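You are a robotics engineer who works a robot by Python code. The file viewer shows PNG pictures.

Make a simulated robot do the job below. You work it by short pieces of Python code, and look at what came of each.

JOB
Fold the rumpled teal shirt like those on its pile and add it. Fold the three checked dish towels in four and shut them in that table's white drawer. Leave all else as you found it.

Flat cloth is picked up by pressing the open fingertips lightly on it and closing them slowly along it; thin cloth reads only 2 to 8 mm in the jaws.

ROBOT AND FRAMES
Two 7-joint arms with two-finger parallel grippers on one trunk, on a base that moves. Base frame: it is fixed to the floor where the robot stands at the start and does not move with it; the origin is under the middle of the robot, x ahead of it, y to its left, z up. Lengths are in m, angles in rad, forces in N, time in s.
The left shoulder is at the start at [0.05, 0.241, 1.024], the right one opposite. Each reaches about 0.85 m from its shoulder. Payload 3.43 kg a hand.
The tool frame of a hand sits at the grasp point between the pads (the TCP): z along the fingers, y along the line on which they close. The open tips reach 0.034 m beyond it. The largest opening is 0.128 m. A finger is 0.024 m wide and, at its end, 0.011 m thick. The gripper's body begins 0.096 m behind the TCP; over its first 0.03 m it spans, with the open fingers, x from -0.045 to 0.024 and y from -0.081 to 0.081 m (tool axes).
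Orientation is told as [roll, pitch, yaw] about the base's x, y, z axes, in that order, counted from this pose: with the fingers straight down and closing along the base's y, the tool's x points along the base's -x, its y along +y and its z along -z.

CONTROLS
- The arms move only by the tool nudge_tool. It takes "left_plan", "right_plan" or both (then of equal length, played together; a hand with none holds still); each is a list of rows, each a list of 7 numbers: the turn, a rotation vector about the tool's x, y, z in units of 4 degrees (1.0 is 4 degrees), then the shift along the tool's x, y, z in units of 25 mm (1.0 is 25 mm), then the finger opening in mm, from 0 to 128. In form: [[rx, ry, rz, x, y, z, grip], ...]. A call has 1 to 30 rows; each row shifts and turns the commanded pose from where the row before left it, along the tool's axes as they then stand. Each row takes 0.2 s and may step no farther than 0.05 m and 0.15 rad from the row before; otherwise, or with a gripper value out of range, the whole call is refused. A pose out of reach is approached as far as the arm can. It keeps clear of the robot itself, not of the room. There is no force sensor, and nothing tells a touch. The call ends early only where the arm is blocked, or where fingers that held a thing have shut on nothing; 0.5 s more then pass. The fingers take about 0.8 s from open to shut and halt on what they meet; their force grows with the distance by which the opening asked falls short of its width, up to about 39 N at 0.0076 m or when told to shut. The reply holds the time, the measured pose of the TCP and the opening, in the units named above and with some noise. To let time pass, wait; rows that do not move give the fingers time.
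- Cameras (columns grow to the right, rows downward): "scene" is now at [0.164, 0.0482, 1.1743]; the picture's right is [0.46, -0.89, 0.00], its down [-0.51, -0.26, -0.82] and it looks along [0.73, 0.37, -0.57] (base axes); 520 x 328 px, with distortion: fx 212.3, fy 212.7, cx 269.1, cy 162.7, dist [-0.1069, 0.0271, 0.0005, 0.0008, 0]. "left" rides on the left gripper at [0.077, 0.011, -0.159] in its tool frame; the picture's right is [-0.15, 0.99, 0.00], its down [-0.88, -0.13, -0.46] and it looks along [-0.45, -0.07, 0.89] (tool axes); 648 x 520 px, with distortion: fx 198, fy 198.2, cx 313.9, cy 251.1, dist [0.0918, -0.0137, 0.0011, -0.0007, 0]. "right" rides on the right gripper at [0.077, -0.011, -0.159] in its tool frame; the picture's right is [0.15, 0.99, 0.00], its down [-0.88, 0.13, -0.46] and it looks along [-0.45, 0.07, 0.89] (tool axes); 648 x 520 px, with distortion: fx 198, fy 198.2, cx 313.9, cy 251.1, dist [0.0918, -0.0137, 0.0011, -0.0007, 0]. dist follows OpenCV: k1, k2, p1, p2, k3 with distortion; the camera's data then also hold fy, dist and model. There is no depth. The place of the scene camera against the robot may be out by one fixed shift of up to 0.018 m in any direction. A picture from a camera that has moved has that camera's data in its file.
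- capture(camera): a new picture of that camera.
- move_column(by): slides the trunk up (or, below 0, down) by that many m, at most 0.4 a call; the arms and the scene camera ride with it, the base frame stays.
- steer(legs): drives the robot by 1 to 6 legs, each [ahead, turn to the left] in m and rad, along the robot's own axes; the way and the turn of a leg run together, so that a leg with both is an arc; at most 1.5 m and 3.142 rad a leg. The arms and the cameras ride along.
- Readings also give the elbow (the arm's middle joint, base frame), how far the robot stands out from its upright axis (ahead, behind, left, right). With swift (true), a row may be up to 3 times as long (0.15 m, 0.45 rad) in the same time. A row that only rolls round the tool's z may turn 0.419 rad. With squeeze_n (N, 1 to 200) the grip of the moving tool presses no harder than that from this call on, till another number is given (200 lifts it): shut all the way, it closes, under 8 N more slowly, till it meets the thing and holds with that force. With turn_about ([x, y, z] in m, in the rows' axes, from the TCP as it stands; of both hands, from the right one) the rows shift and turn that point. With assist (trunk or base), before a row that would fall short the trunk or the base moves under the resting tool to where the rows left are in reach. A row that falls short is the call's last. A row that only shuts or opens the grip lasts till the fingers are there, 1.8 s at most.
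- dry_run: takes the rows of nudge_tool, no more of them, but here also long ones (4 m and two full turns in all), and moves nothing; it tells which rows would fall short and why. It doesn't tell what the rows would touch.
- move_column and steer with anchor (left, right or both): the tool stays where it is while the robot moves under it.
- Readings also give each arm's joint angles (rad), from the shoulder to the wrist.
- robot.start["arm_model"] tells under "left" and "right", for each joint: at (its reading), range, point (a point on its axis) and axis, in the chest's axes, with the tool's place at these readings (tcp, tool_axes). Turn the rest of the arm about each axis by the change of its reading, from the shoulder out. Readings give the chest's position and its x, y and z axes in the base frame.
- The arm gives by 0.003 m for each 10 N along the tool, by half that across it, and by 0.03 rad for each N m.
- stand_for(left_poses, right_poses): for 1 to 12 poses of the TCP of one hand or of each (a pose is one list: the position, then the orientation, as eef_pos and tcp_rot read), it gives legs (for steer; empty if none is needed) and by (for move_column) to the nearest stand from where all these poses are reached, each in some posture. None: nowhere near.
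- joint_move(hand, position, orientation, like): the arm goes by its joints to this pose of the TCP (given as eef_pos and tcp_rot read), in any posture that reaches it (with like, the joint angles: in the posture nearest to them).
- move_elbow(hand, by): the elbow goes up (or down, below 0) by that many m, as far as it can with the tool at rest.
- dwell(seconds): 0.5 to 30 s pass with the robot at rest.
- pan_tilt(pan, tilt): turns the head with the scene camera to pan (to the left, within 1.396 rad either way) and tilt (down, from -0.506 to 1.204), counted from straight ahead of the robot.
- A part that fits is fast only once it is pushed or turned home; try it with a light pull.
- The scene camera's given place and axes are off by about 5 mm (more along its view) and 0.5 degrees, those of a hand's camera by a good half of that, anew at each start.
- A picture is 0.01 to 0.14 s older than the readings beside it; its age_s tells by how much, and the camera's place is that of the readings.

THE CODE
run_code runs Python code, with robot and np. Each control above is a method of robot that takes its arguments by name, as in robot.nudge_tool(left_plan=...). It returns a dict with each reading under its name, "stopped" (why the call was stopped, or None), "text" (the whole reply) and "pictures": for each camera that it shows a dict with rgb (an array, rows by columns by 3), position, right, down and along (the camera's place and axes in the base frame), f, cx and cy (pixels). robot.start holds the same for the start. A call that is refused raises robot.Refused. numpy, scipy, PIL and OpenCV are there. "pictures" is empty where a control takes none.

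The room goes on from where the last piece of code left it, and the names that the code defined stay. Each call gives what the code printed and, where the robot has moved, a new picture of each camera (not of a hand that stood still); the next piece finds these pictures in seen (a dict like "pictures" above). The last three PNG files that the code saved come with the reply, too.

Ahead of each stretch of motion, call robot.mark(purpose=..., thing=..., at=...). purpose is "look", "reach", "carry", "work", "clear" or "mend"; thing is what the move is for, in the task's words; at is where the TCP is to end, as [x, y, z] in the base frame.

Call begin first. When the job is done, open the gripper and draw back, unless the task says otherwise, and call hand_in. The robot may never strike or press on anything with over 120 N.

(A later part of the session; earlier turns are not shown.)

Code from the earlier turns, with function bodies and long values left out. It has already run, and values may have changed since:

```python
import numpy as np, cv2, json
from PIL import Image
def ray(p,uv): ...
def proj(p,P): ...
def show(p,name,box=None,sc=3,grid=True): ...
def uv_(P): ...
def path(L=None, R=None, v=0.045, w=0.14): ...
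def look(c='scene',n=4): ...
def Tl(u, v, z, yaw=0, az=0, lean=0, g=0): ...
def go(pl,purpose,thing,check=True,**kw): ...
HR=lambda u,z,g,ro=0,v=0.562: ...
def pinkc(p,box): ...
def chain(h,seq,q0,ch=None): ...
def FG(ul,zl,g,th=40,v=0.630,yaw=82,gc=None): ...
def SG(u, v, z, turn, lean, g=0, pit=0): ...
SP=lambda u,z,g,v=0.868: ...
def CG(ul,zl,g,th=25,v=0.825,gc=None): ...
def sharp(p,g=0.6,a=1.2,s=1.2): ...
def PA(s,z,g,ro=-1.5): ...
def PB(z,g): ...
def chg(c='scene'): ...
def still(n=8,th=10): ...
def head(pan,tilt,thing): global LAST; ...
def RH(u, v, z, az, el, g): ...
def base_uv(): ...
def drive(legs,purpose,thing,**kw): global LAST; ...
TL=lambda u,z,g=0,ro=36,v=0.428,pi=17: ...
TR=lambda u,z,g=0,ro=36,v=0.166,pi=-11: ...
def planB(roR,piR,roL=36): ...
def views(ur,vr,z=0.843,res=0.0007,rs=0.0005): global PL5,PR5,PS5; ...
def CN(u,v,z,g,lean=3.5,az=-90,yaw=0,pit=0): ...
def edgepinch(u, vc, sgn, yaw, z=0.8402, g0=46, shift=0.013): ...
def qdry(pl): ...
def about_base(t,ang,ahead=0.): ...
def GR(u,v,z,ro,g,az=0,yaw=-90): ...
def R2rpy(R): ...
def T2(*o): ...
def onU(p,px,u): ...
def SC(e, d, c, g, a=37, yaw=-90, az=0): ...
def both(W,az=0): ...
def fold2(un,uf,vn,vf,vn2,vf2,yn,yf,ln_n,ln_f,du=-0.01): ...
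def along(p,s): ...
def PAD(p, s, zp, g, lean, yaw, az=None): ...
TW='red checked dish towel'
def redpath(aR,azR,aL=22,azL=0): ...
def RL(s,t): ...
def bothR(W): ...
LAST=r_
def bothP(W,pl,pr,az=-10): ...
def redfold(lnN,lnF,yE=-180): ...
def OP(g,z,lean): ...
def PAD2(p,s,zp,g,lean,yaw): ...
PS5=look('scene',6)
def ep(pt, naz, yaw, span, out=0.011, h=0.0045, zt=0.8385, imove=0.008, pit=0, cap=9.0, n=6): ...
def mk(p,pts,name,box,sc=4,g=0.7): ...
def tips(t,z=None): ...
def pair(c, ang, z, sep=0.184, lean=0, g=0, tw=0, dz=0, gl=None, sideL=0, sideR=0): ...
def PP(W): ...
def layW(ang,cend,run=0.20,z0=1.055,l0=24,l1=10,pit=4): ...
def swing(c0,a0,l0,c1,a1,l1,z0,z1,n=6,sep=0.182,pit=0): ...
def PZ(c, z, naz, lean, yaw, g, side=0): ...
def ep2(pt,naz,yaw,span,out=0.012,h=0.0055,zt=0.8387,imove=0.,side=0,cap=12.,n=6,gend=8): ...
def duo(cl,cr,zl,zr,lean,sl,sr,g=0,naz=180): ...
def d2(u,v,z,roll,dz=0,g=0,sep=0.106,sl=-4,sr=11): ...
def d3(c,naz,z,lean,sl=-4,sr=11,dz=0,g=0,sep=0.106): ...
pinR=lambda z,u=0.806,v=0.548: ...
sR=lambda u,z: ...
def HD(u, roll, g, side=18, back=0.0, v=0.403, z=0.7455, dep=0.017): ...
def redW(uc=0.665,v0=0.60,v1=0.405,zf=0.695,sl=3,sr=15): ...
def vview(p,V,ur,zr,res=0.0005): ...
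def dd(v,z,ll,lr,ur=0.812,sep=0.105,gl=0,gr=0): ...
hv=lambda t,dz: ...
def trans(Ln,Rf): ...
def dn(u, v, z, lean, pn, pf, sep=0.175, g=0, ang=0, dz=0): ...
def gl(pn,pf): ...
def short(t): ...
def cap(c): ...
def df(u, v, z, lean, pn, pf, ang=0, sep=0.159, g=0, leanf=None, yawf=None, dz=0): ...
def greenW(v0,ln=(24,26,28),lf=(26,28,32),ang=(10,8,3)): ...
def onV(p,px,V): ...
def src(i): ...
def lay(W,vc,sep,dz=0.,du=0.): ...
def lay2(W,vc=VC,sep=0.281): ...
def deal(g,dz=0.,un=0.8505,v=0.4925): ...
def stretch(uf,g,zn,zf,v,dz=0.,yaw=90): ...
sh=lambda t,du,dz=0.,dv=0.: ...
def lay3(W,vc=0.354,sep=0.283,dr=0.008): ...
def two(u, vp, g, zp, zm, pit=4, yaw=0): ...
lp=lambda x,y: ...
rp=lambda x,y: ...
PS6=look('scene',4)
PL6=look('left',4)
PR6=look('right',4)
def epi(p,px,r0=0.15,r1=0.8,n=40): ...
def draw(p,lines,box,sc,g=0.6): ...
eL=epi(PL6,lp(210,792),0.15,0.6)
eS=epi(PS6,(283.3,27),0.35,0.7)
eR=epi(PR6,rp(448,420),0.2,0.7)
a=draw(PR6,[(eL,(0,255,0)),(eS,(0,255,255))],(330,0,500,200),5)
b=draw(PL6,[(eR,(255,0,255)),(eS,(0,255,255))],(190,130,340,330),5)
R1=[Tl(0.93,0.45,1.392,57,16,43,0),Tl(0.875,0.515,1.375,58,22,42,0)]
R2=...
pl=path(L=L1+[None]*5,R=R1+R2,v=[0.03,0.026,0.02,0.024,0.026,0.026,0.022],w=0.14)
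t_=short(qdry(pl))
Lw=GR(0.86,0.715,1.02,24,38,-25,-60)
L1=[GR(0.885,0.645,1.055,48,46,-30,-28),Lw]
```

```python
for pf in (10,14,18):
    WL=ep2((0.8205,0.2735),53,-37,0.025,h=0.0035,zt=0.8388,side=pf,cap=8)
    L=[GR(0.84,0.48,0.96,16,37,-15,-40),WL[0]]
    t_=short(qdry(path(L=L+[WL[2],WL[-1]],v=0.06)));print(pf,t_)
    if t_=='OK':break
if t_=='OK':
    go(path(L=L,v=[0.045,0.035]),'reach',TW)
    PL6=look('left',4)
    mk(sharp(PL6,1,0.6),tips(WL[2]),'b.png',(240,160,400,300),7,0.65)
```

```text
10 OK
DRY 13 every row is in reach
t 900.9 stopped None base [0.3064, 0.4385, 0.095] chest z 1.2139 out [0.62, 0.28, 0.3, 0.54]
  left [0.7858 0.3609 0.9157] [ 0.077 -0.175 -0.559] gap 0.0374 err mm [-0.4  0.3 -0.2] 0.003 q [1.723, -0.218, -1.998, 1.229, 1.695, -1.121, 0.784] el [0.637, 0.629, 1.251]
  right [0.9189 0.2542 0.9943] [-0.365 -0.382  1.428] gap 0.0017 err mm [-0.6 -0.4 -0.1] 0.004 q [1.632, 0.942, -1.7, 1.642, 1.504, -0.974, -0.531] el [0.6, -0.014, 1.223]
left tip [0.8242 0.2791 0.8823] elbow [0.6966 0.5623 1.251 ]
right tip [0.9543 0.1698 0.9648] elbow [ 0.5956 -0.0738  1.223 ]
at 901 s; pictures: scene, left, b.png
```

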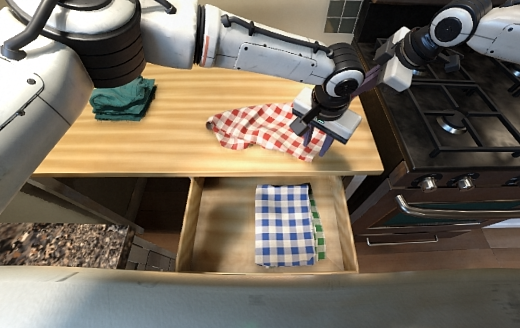

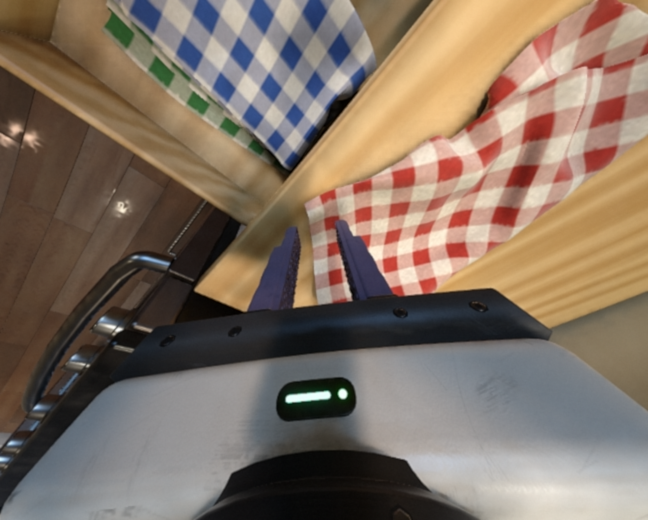

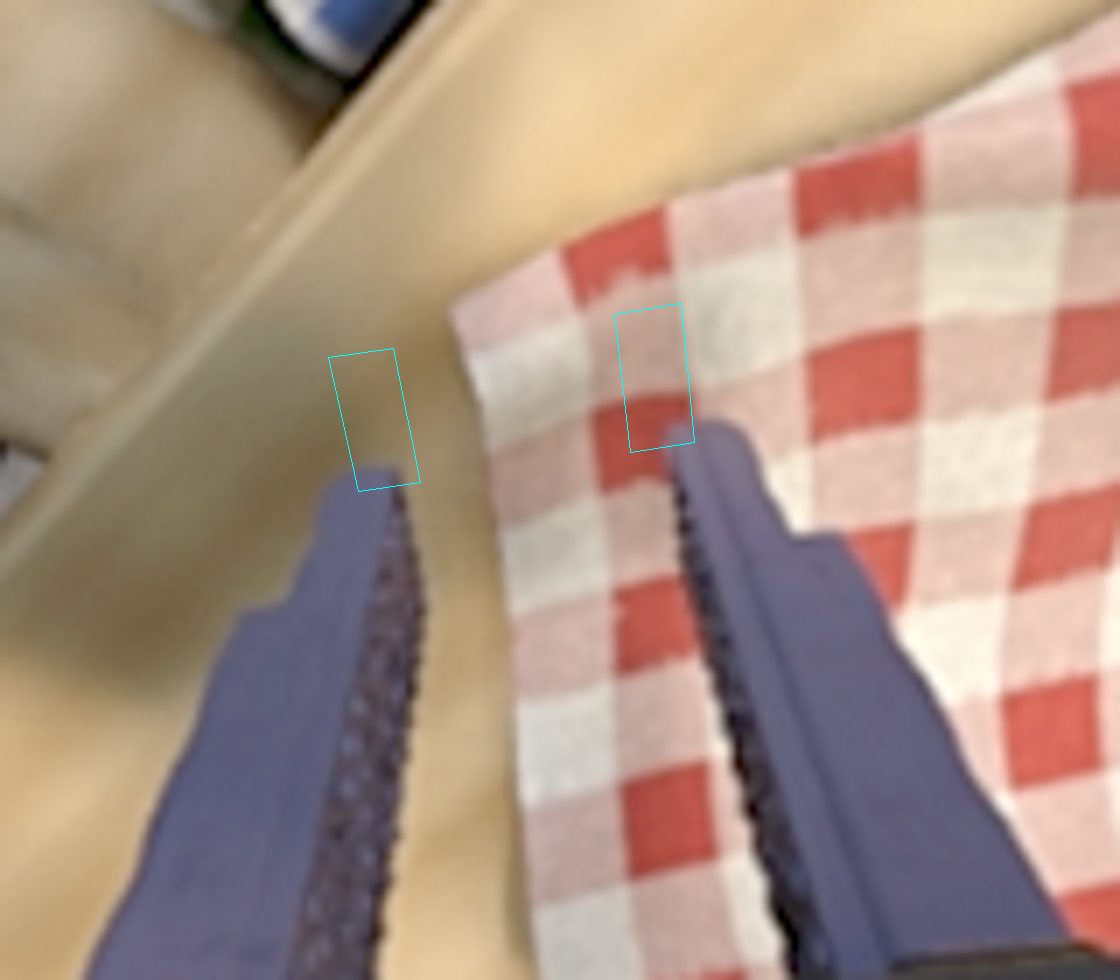

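```python
go(path(L=WL[1:],v=[0.02,0.012]+[0.02]*7),'reach',TW)
if LAST['left_finger_gap']>0.001:
    go(path(L=[PZ((0.836,0.295),0.865,53,10,-39,0,10),GR(0.855,0.335,0.925,16,0,0,-54)],v=[0.012,0.025]),'carry',TW)
PL6=look('left',3)
mk(sharp(PL6,1,0.6),[],'b.png',(260,160,400,300),7,0.65);
```

```text
DRY 11 every row is in reach
t 903.2 stopped None base [0.3064, 0.4386, 0.095] chest z 1.2142 out [0.62, 0.28, 0.3, 0.54]
  left [0.7929 0.3713 0.877 ] [ 0.147 -0.173 -0.572] gap 0.0038 err mm [0.3 0.2 1.6] 0.005 q [1.649, -0.255, -2.063, 1.176, 1.611, -1.108, 0.801] el [0.637, 0.619, 1.228]
  right [0.9185 0.2541 0.9947] [-0.365 -0.382  1.428] gap 0.0017 err mm [-1.  -0.5  0.3] 0.004 q [1.632, 0.942, -1.7, 1.644, 1.503, -0.974, -0.531] el [0.6, -0.014, 1.224]
left tip [0.8336 0.2906 0.8439] elbow [0.6956 0.5523 1.228 ]
right tip [0.9539 0.1697 0.9652] elbow [ 0.5956 -0.0738  1.224 ]
DRY 5 every row is in reach
t 904.8 stopped None base [0.3064, 0.4385, 0.095] chest z 1.2137 out [0.62, 0.28, 0.3, 0.55]
  left [0.8079 0.4184 0.9584] [ 0.23  -0.166 -0.861] gap 0.002 err mm [-0.1  0.7  0.7] 0.004 q [1.834, -0.07, -1.99, 1.4, 1.627, -1.157, 0.525] el [0.6361, 0.674, 1.286]
  right [0.9187 0.2537 0.9945] [-0.363 -0.382  1.426] gap 0.0017 err mm [-0.8 -0.9  0.1] 0.005 q [1.632, 0.944, -1.7, 1.644, 1.504, -0.976, -0.531] el [0.599, -0.014, 1.223]
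left tip [0.8551 0.3356 0.9258] elbow [0.7002 0.6071 1.286 ]
right tip [0.954  0.1693 0.965 ] elbow [ 0.5946 -0.0737  1.223 ]
at 905 s; pictures: scene, left, b.png
```

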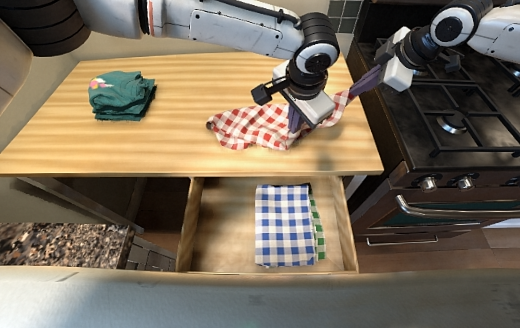

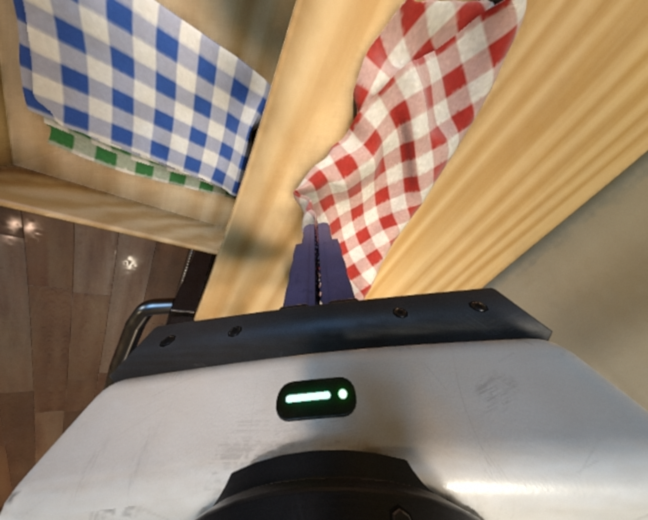

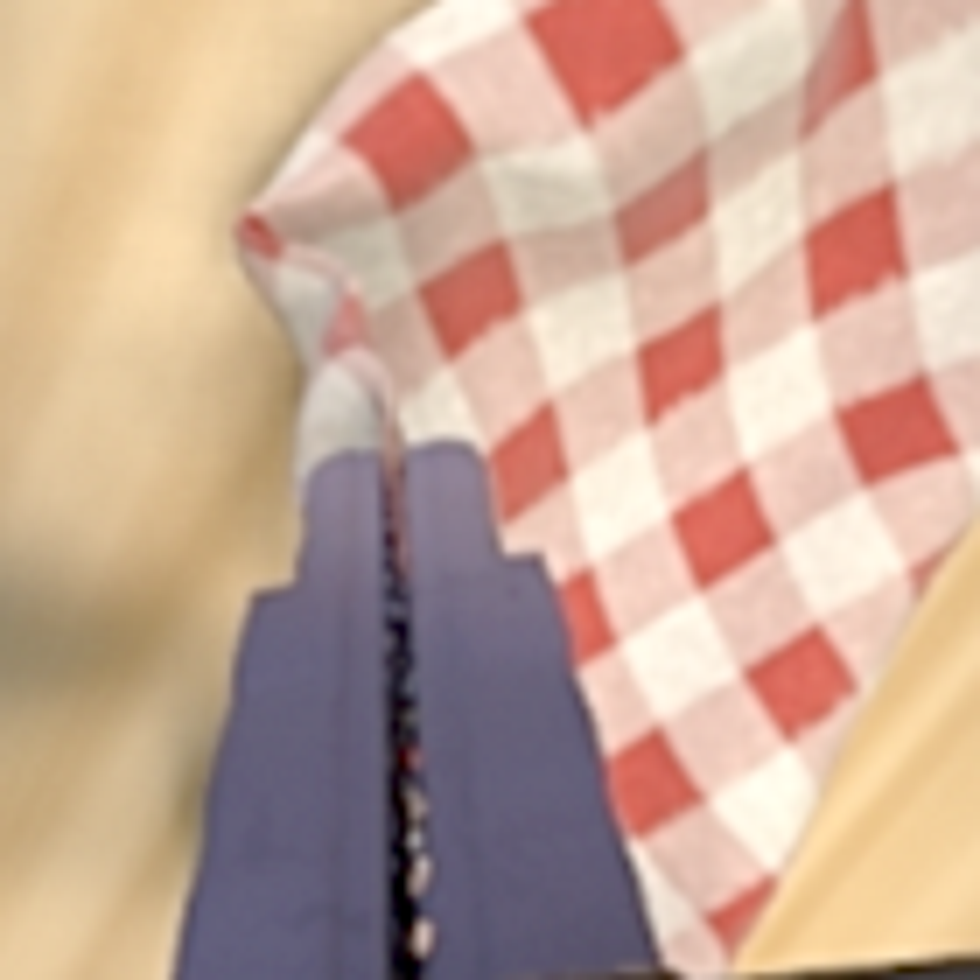

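```python
L=[GR(0.885,0.41,1.01,22,0,0,-74),GR(0.90,0.475,1.12,28,0,0,-88),GR(0.89,0.494,1.24,32,0,0,-90),GR(0.84,0.496,1.31,30,0,0,-90),GR(0.79,0.496,1.345,26,0,0,-90)]
R=[Tl(0.94,0.19,1.03,78,20,29,0),GR(0.915,0.215,1.12,28,0,0,87),GR(0.89,0.224,1.24,32,0,0,90),GR(0.84,0.224,1.31,30,0,0,90),GR(0.79,0.224,1.345,26,0,0,90)]
go(path(L=L,R=R,v=[0.028,0.032,0.032,0.028,0.02],w=0.12),'carry',TW)
still()
PS6=look('scene',3);PL6=look('left',2);PR6=look('right',2)
a=mk(sharp(PL6,1,0.6),[],None,(210,170,340,320),6,0.6);b=mk(sharp(PR6,1,0.6),[],None,(300,160,430,310),6,0.6)
Image.fromarray(np.hstack([a,b])).save('b.png');show(sharp(PS6,0.7,0.6),'s.png',(200,70,390,190),8)
```

```text
DRY 20 every row is in reach
t 909.3 stopped None base [0.3063, 0.4385, 0.095] chest z 1.2137 out [0.45, 0.28, 0.4, 0.47]
  left [0.7199 0.5659 1.3767] [ 0.459 -0.012 -1.487] gap 0.002 err mm [-1.8 -5.   1.1] 0.021 q [2.562, 0.386, -1.635, 1.438, 2.054, -1.754, -0.49] el [0.486, 0.799, 1.46]
  right [0.7466 0.3054 1.3771] [-0.456 -0.01   1.688] gap 0.0017 err mm [-2.3  5.1  1.5] 0.020 q [2.515, 0.623, -1.569, 1.536, 1.979, -1.848, -0.609] el [0.549, 0.056, 1.427]
left tip [0.7879 0.4906 1.3462] elbow [0.5633 0.7465 1.46  ]
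right tip [0.7883 0.2299 1.3466] elbow [0.5518 0.0009 1.427 ]
still after 4 2.1
at 913 s; pictures: scene, right, left, b.png, s.png
```

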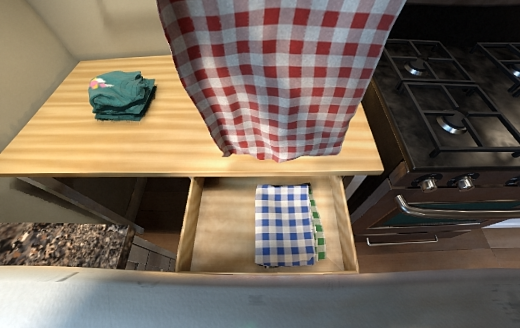

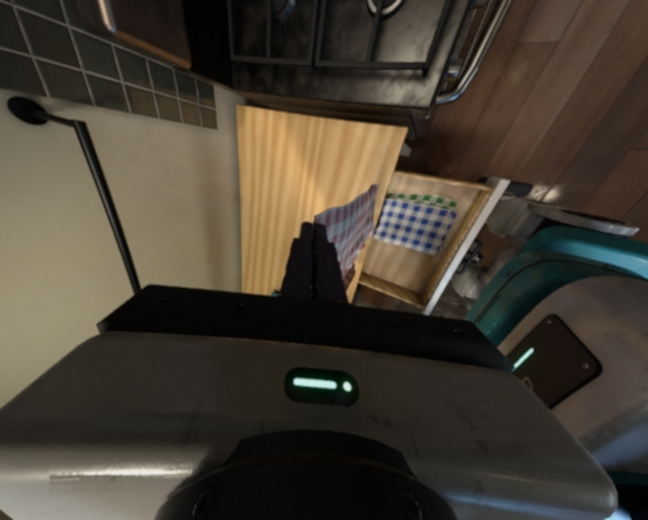

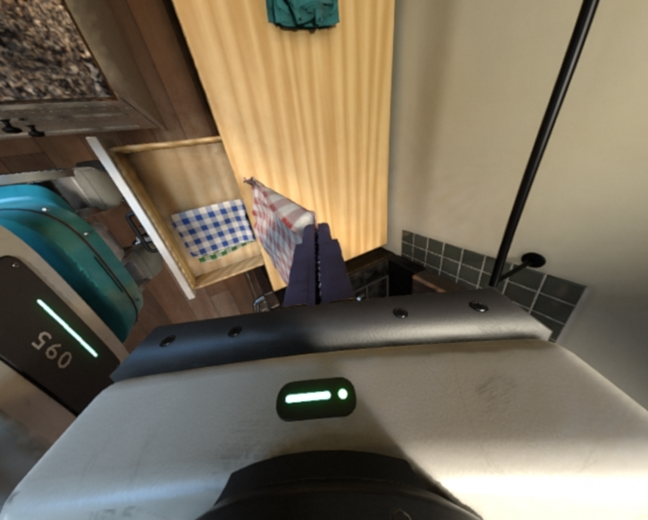

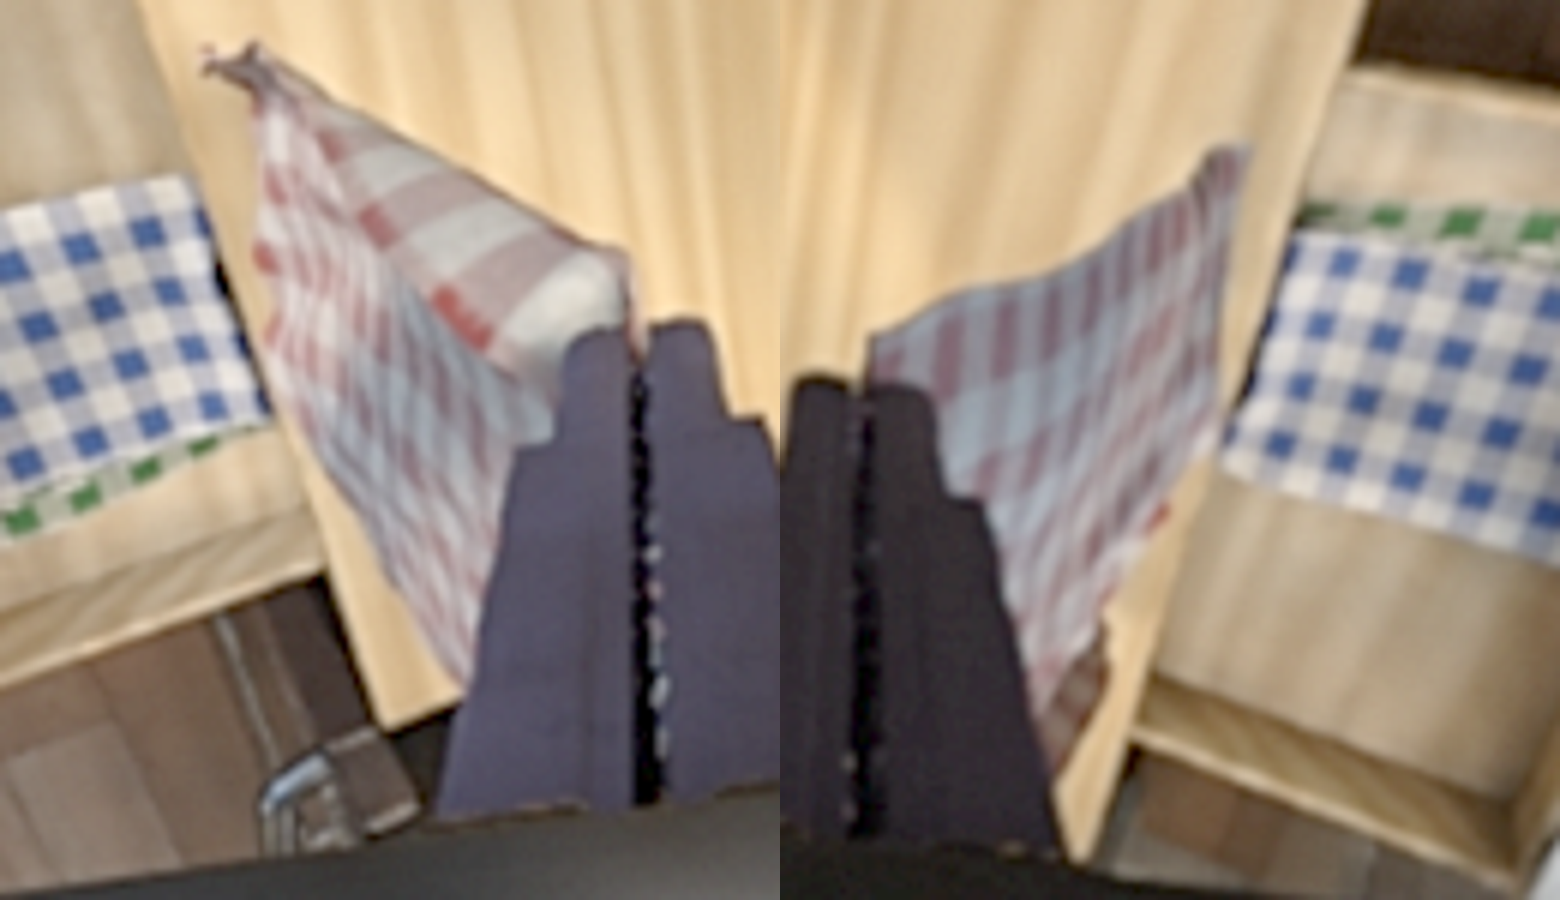

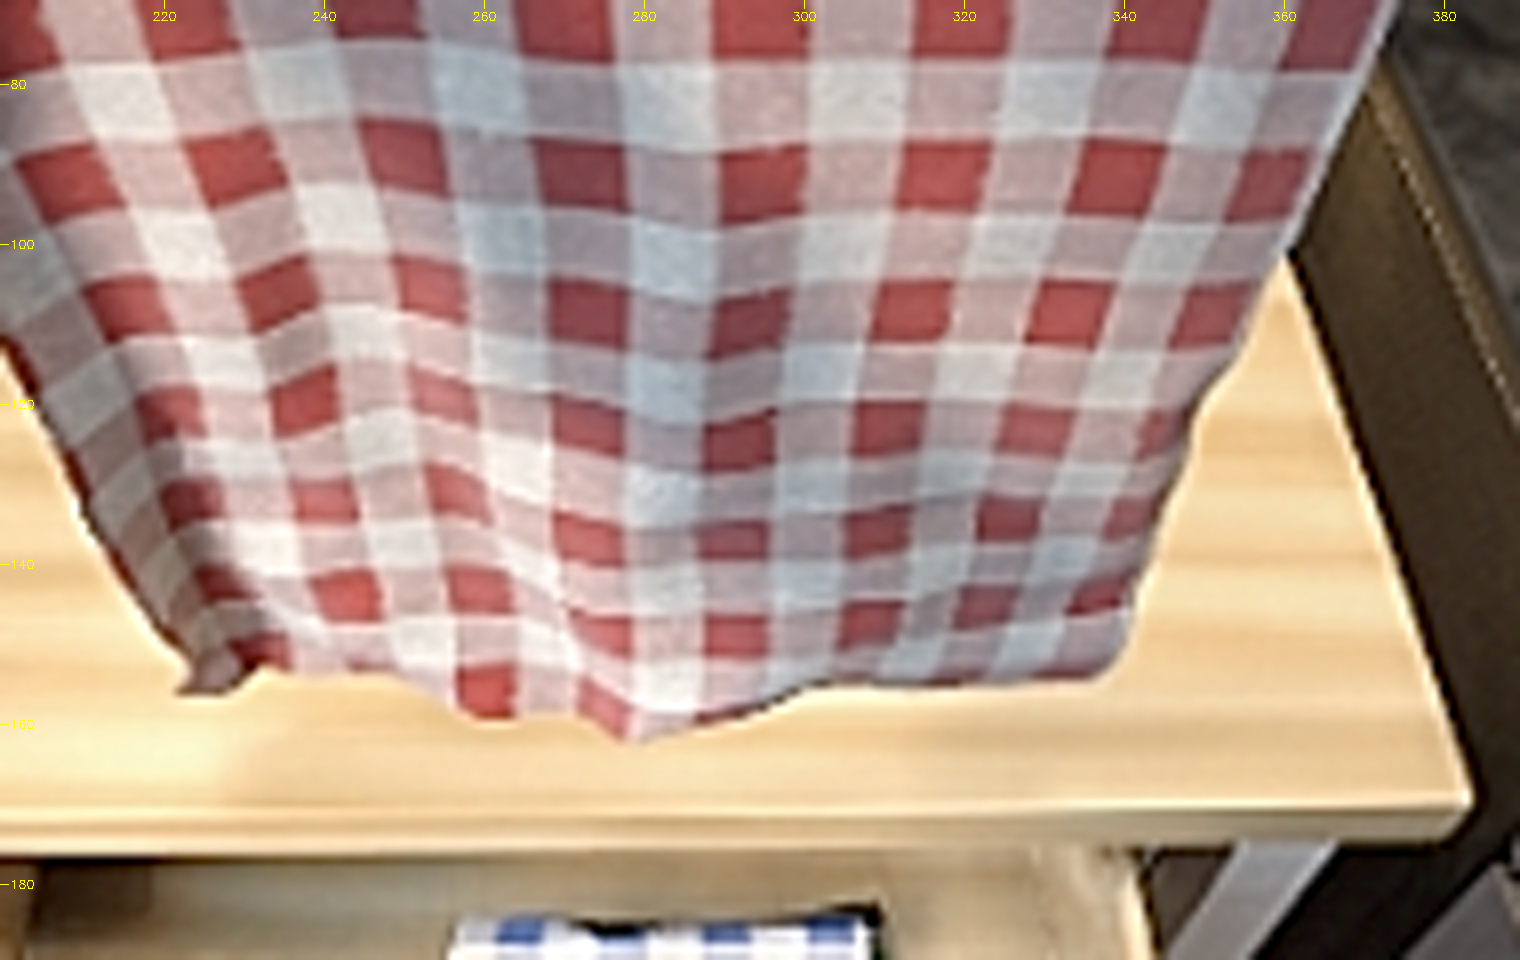

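```python
for px in ((208,92),(249,90),(272,92),(294,92),(317,91),(339,92),(358,92)): print(onU(PS6,px,0.79))
go(path(L=[GR(0.785,0.4875,1.345,26,0)],R=[GR(0.785,0.2325,1.345,26,0,0,90)],v=0.006),'work',TW)
still()
PS6=look('scene',3);PL6=look('left',3);PR6=look('right',2)
a=mk(sharp(PL6,1,0.6),[],None,(225,165,345,285),8,0.6);b=mk(sharp(PR6,1,0.6),[],None,(290,165,410,285),8,0.6)
Image.fromarray(np.hstack([a,b])).save('b.png');show(sharp(PS6,0.7,0.6),'s.png',(140,0,420,175),5)
```

```text
[0.79   0.5057 1.0898]
[0.79   0.4329 1.0919]
[0.79   0.393  1.0869]
[0.79   0.3543 1.0866]
[0.79   0.3141 1.0888]
[0.79   0.2744 1.087 ]
[0.79   0.2401 1.0877]
DRY 2 every row is in reach
t 913.9 stopped None base [0.3064, 0.4385, 0.095] chest z 1.2137 out [0.45, 0.28, 0.4, 0.46]
  left [0.7162 0.5615 1.3756] [ 0.457  0.003 -1.475] gap 0.002 err mm [-1.4 -0.4  0. ] 0.006 q [2.567, 0.368, -1.632, 1.438, 2.054, -1.768, -0.468] el [0.486, 0.793, 1.462]
  right [0.7422 0.3083 1.376 ] [-0.454  0.002  1.674] gap 0.0017 err mm [-0.8  0.1  0.4] 0.004 q [2.519, 0.611, -1.567, 1.545, 1.981, -1.859, -0.585] el [0.549, 0.059, 1.429]
left tip [0.7837 0.4872 1.3451] elbow [0.5627 0.7405 1.462 ]
right tip [0.7842 0.2327 1.3454] elbow [0.5521 0.0039 1.429 ]
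still after 1 1.9
at 915 s; pictures: scene, right, left, b.png, s.png
```

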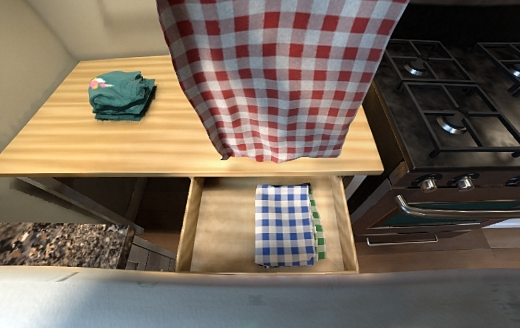

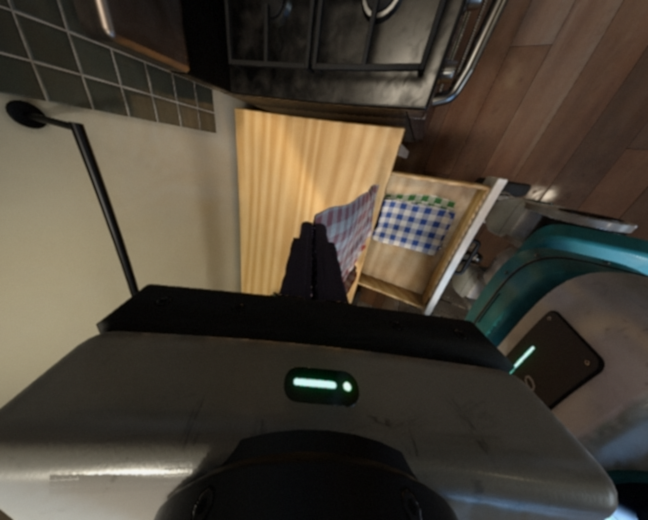

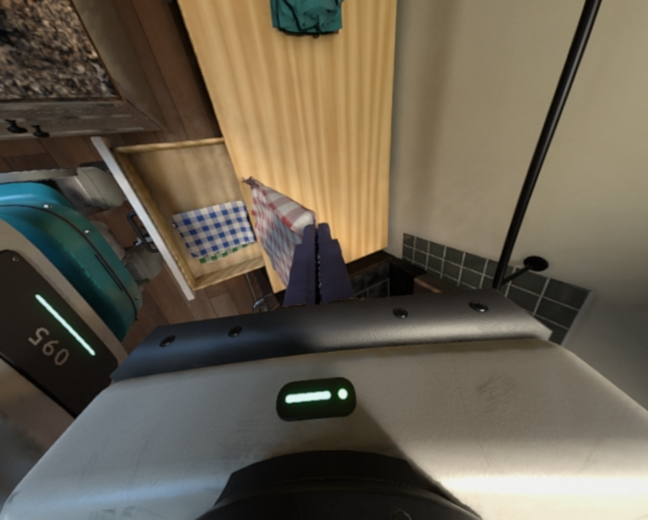

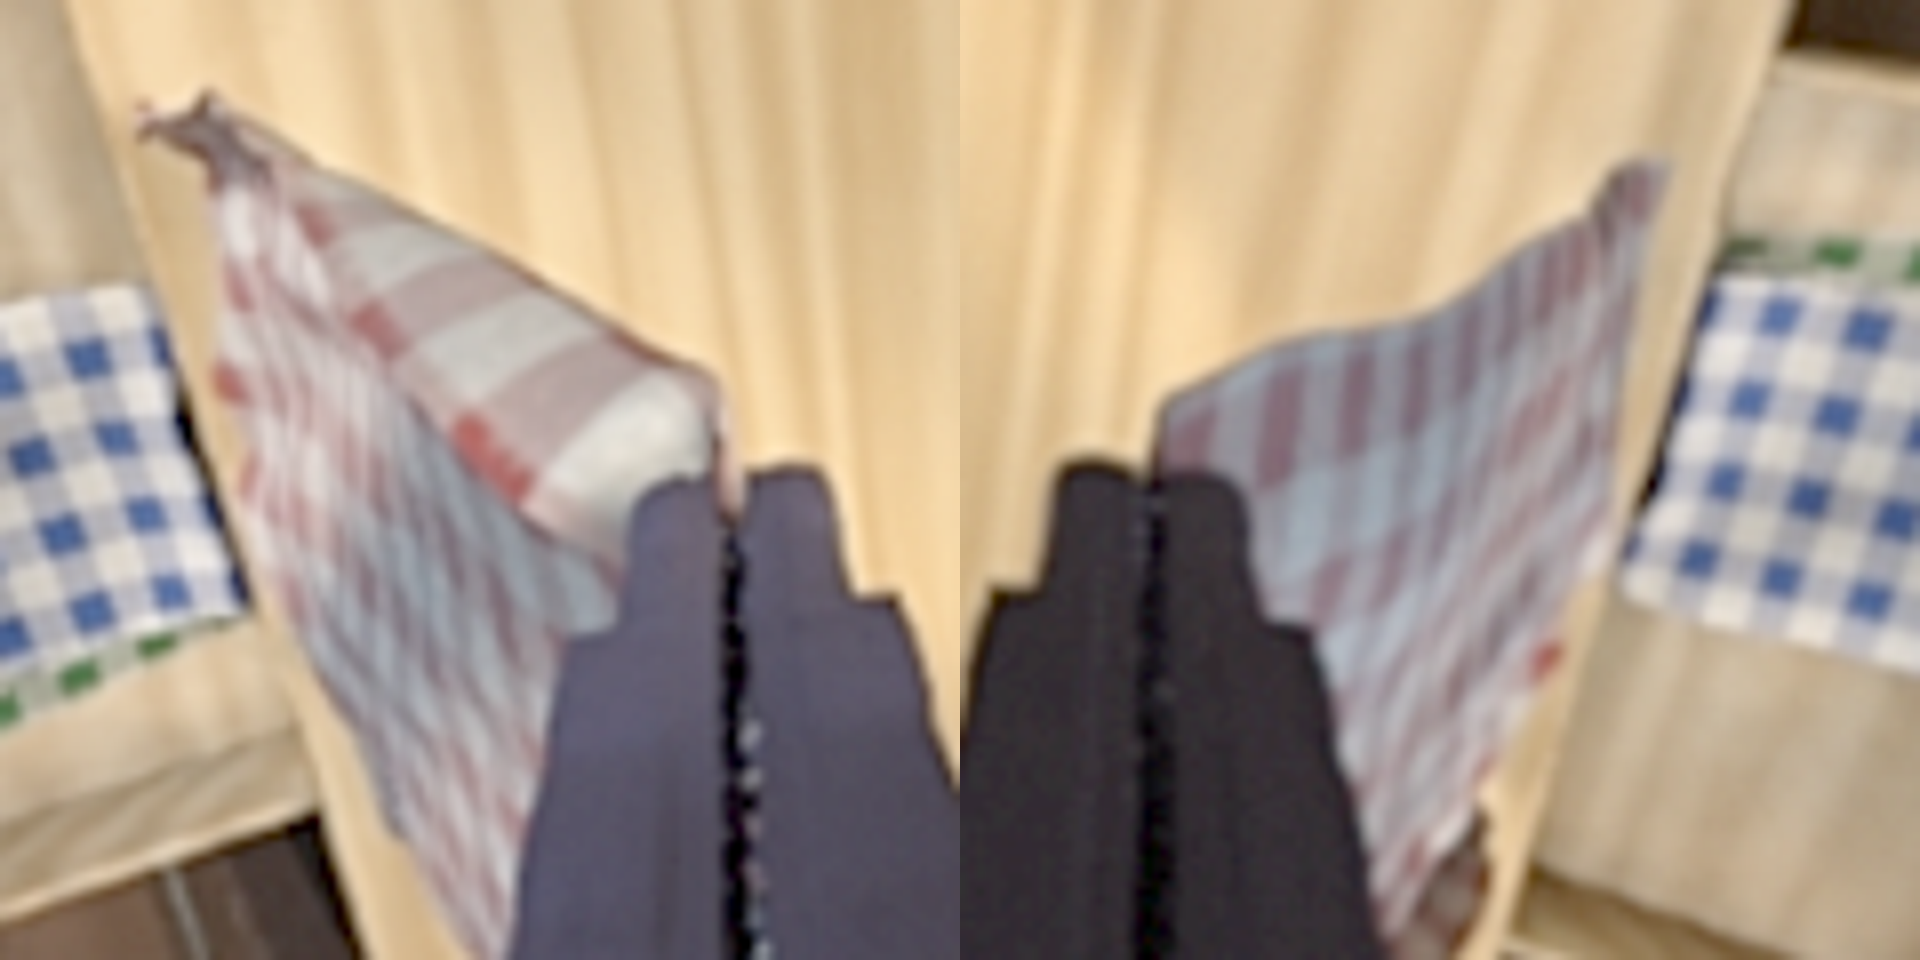

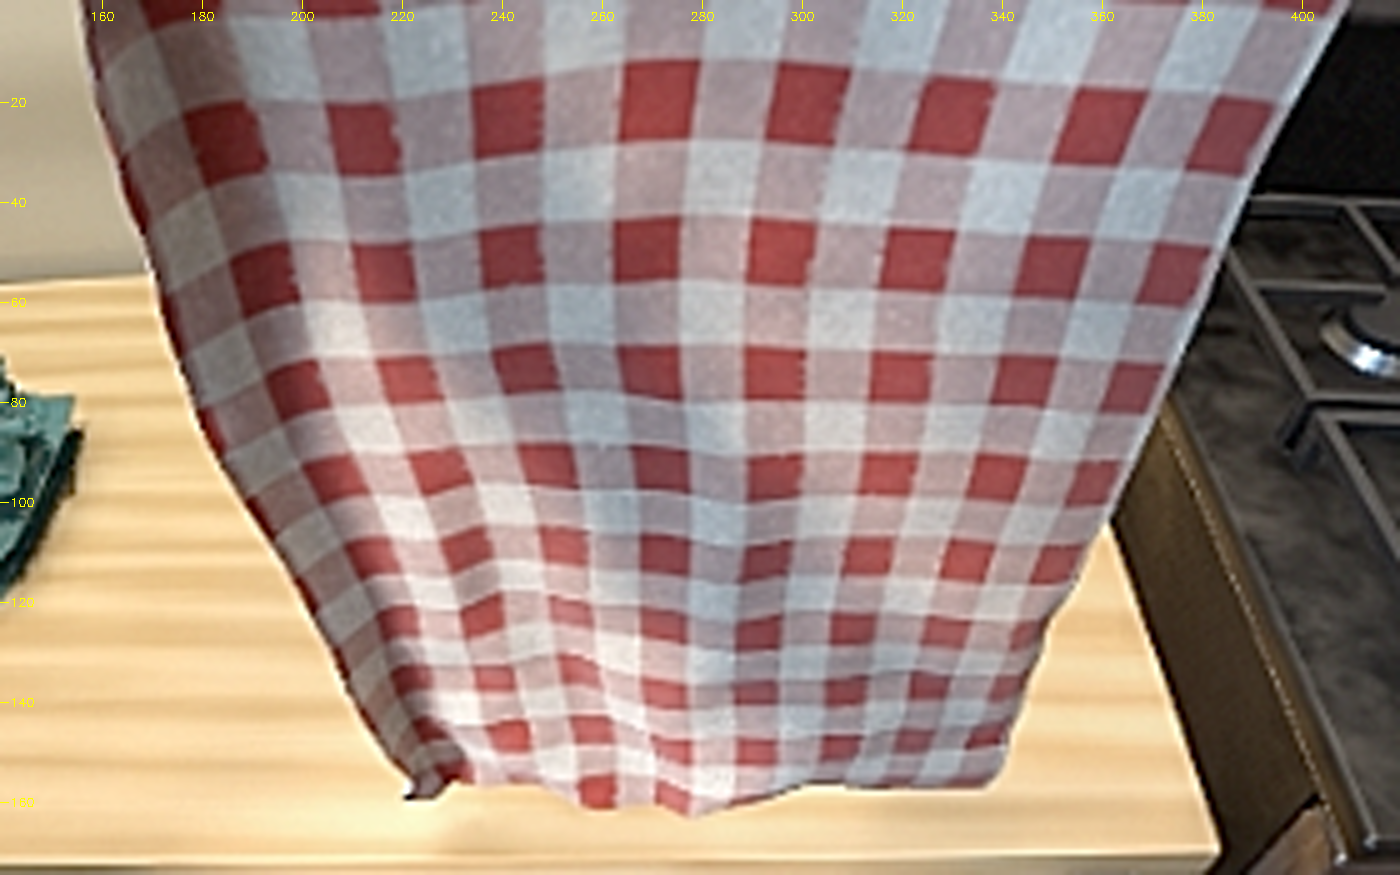

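```python
A=[(0.748,1.325,24,0),(0.738,1.29,24,0),(0.738,1.262,24,0),(0.82,1.262,30,0),(0.868,1.26,35,0)]
L,R=lay3(A,vc=0.36,sep=0.255,dr=0)
go(path(L=L,R=R,v=[0.014,0.013,0.014,0.018,0.014],w=0.07),'work',TW)
views((0.72,0.92),(0.14,0.56),z=0.841)
show(sharp(PS5,0.7,0.6),'s.png',(200,80,380,200),8)
```

```text
DRY 18 every row is in reach
t 919.0 stopped None base [0.3064, 0.4385, 0.095] chest z 1.2139 out [0.53, 0.28, 0.41, 0.49]
  left [0.7953 0.5689 1.2875] [ 0.611  0.002 -1.471] gap 0.002 err mm [-0.3 -0.9 -0.4] 0.002 q [2.424, 0.428, -1.759, 1.658, 1.782, -1.471, -0.368] el [0.516, 0.814, 1.43]
  right [0.821  0.3158 1.288 ] [-0.604 -0.002  1.672] gap 0.0017 err mm [-0.  -0.2  0.1] 0.007 q [2.339, 0.7, -1.655, 1.759, 1.702, -1.566, -0.52] el [0.577, 0.039, 1.387]
left tip [0.8676 0.4867 1.2597] elbow [0.5947 0.7584 1.43  ]
right tip [0.8677 0.2323 1.26  ] elbow [ 0.578  -0.0188  1.387 ]
at 920 s; pictures: scene, right, left, t.png, a.png, s.png
```

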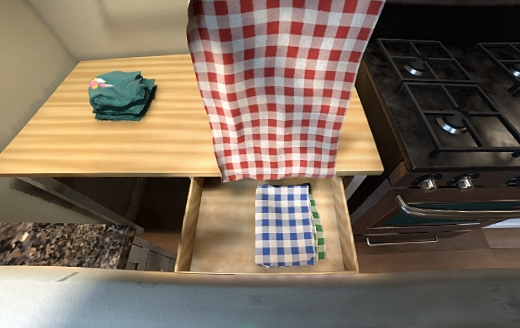

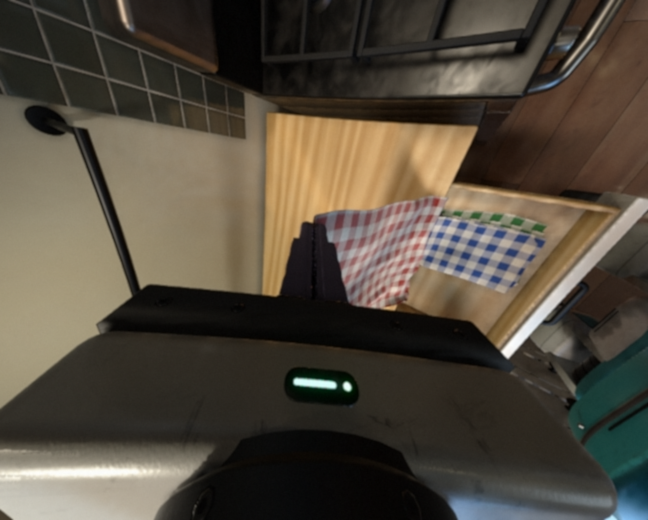

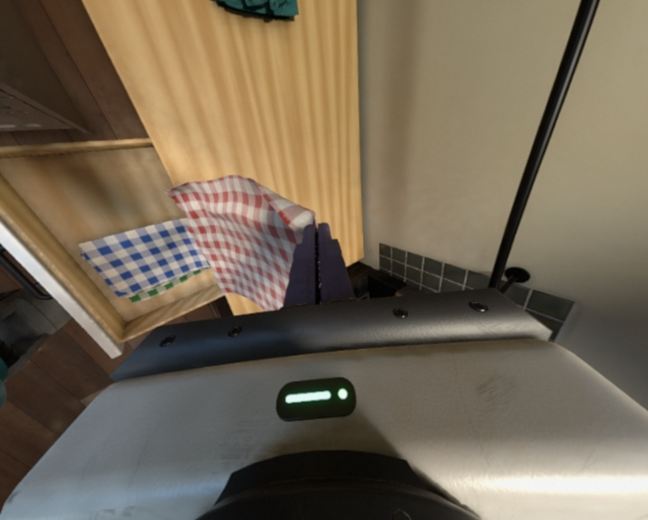

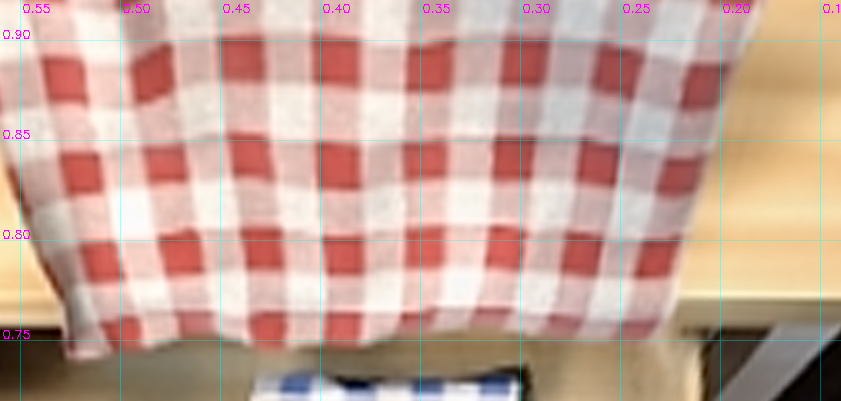

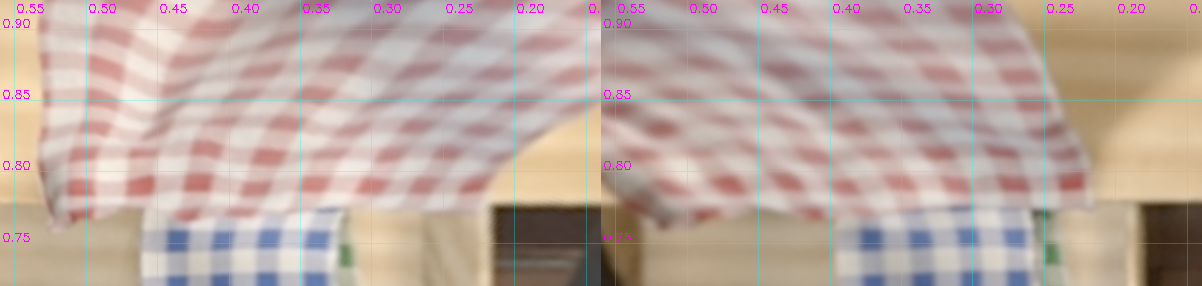

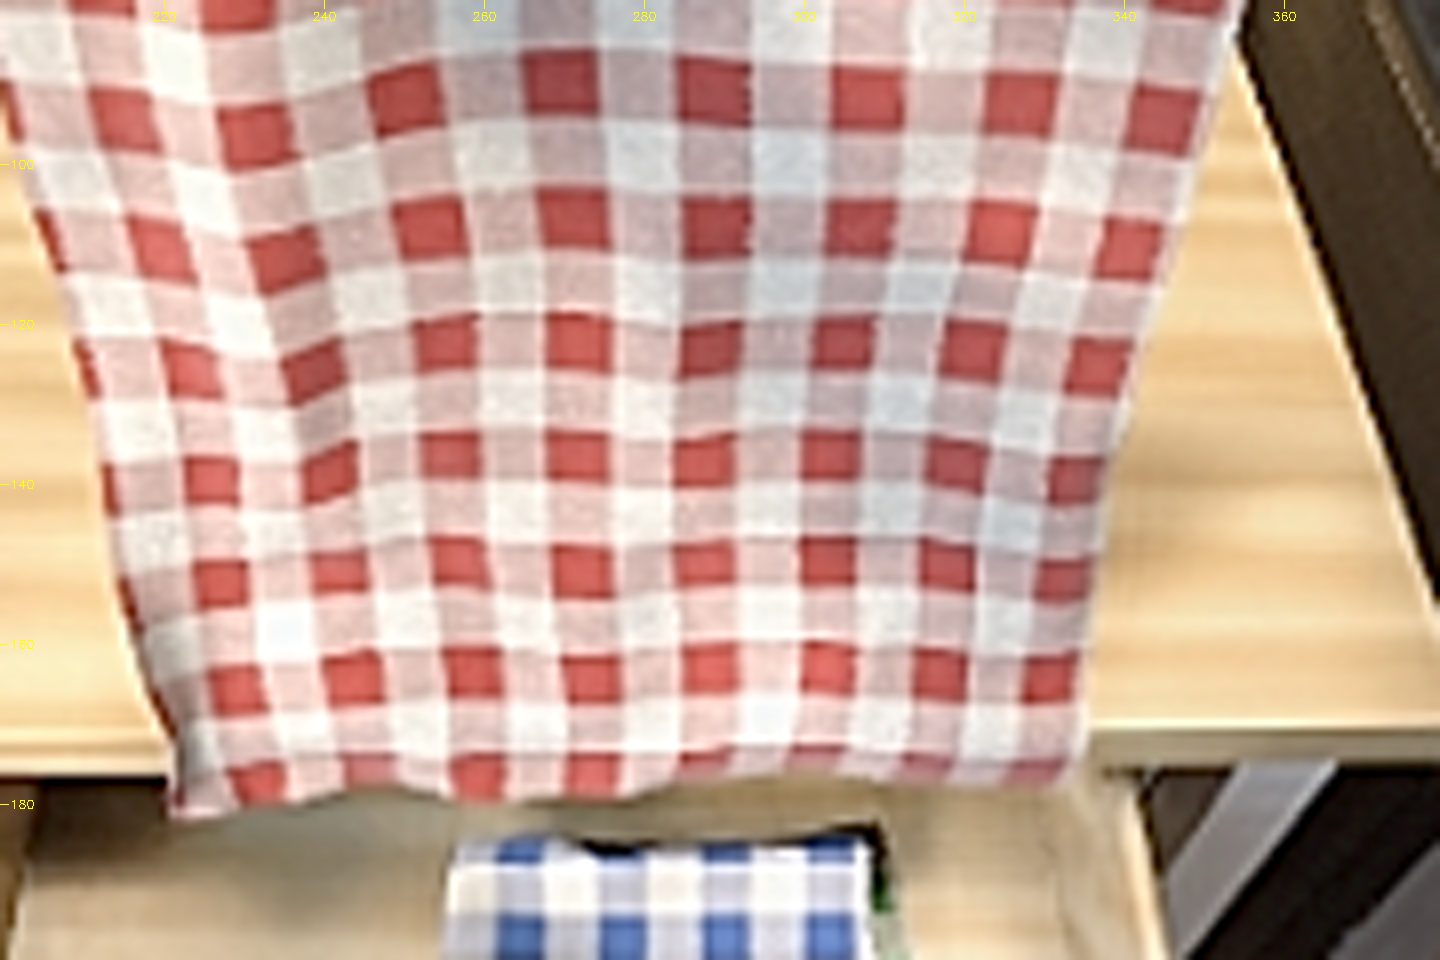

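```python
L,R=lay3([(0.892,1.256,37,0),(0.915,1.232,40,0)],vc=0.36,sep=0.255,dr=0)
go(path(L=L,R=R,v=[0.01,0.014],w=0.07),'work',TW)
views((0.74,0.94),(0.16,0.60),z=0.841)
show(sharp(PS5,0.7,0.6),'s.png',(200,80,380,200),8)
```

```text
DRY 6 every row is in reach
t 921.9 stopped None base [0.3064, 0.4385, 0.095] chest z 1.2144 out [0.58, 0.28, 0.42, 0.49]
  left [0.8393 0.5735 1.258 ] [ 0.7    0.    -1.473] gap 0.002 err mm [-0.7 -0.7 -0. ] 0.003 q [2.356, 0.422, -1.831, 1.676, 1.627, -1.34, -0.332] el [0.532, 0.814, 1.416]
  right [0.8646 0.3208 1.2581] [-0.693 -0.002  1.675] gap 0.0017 err mm [-0.9  0.3  0.1] 0.007 q [2.267, 0.702, -1.721, 1.777, 1.548, -1.421, -0.499] el [0.59, 0.04, 1.372]
left tip [0.9143 0.4868 1.232 ] elbow [0.6106 0.7568 1.416 ]
right tip [0.914  0.233  1.2319] elbow [ 0.591  -0.0191  1.372 ]
at 923 s; pictures: scene, right, left, t.png, a.png, s.png
```

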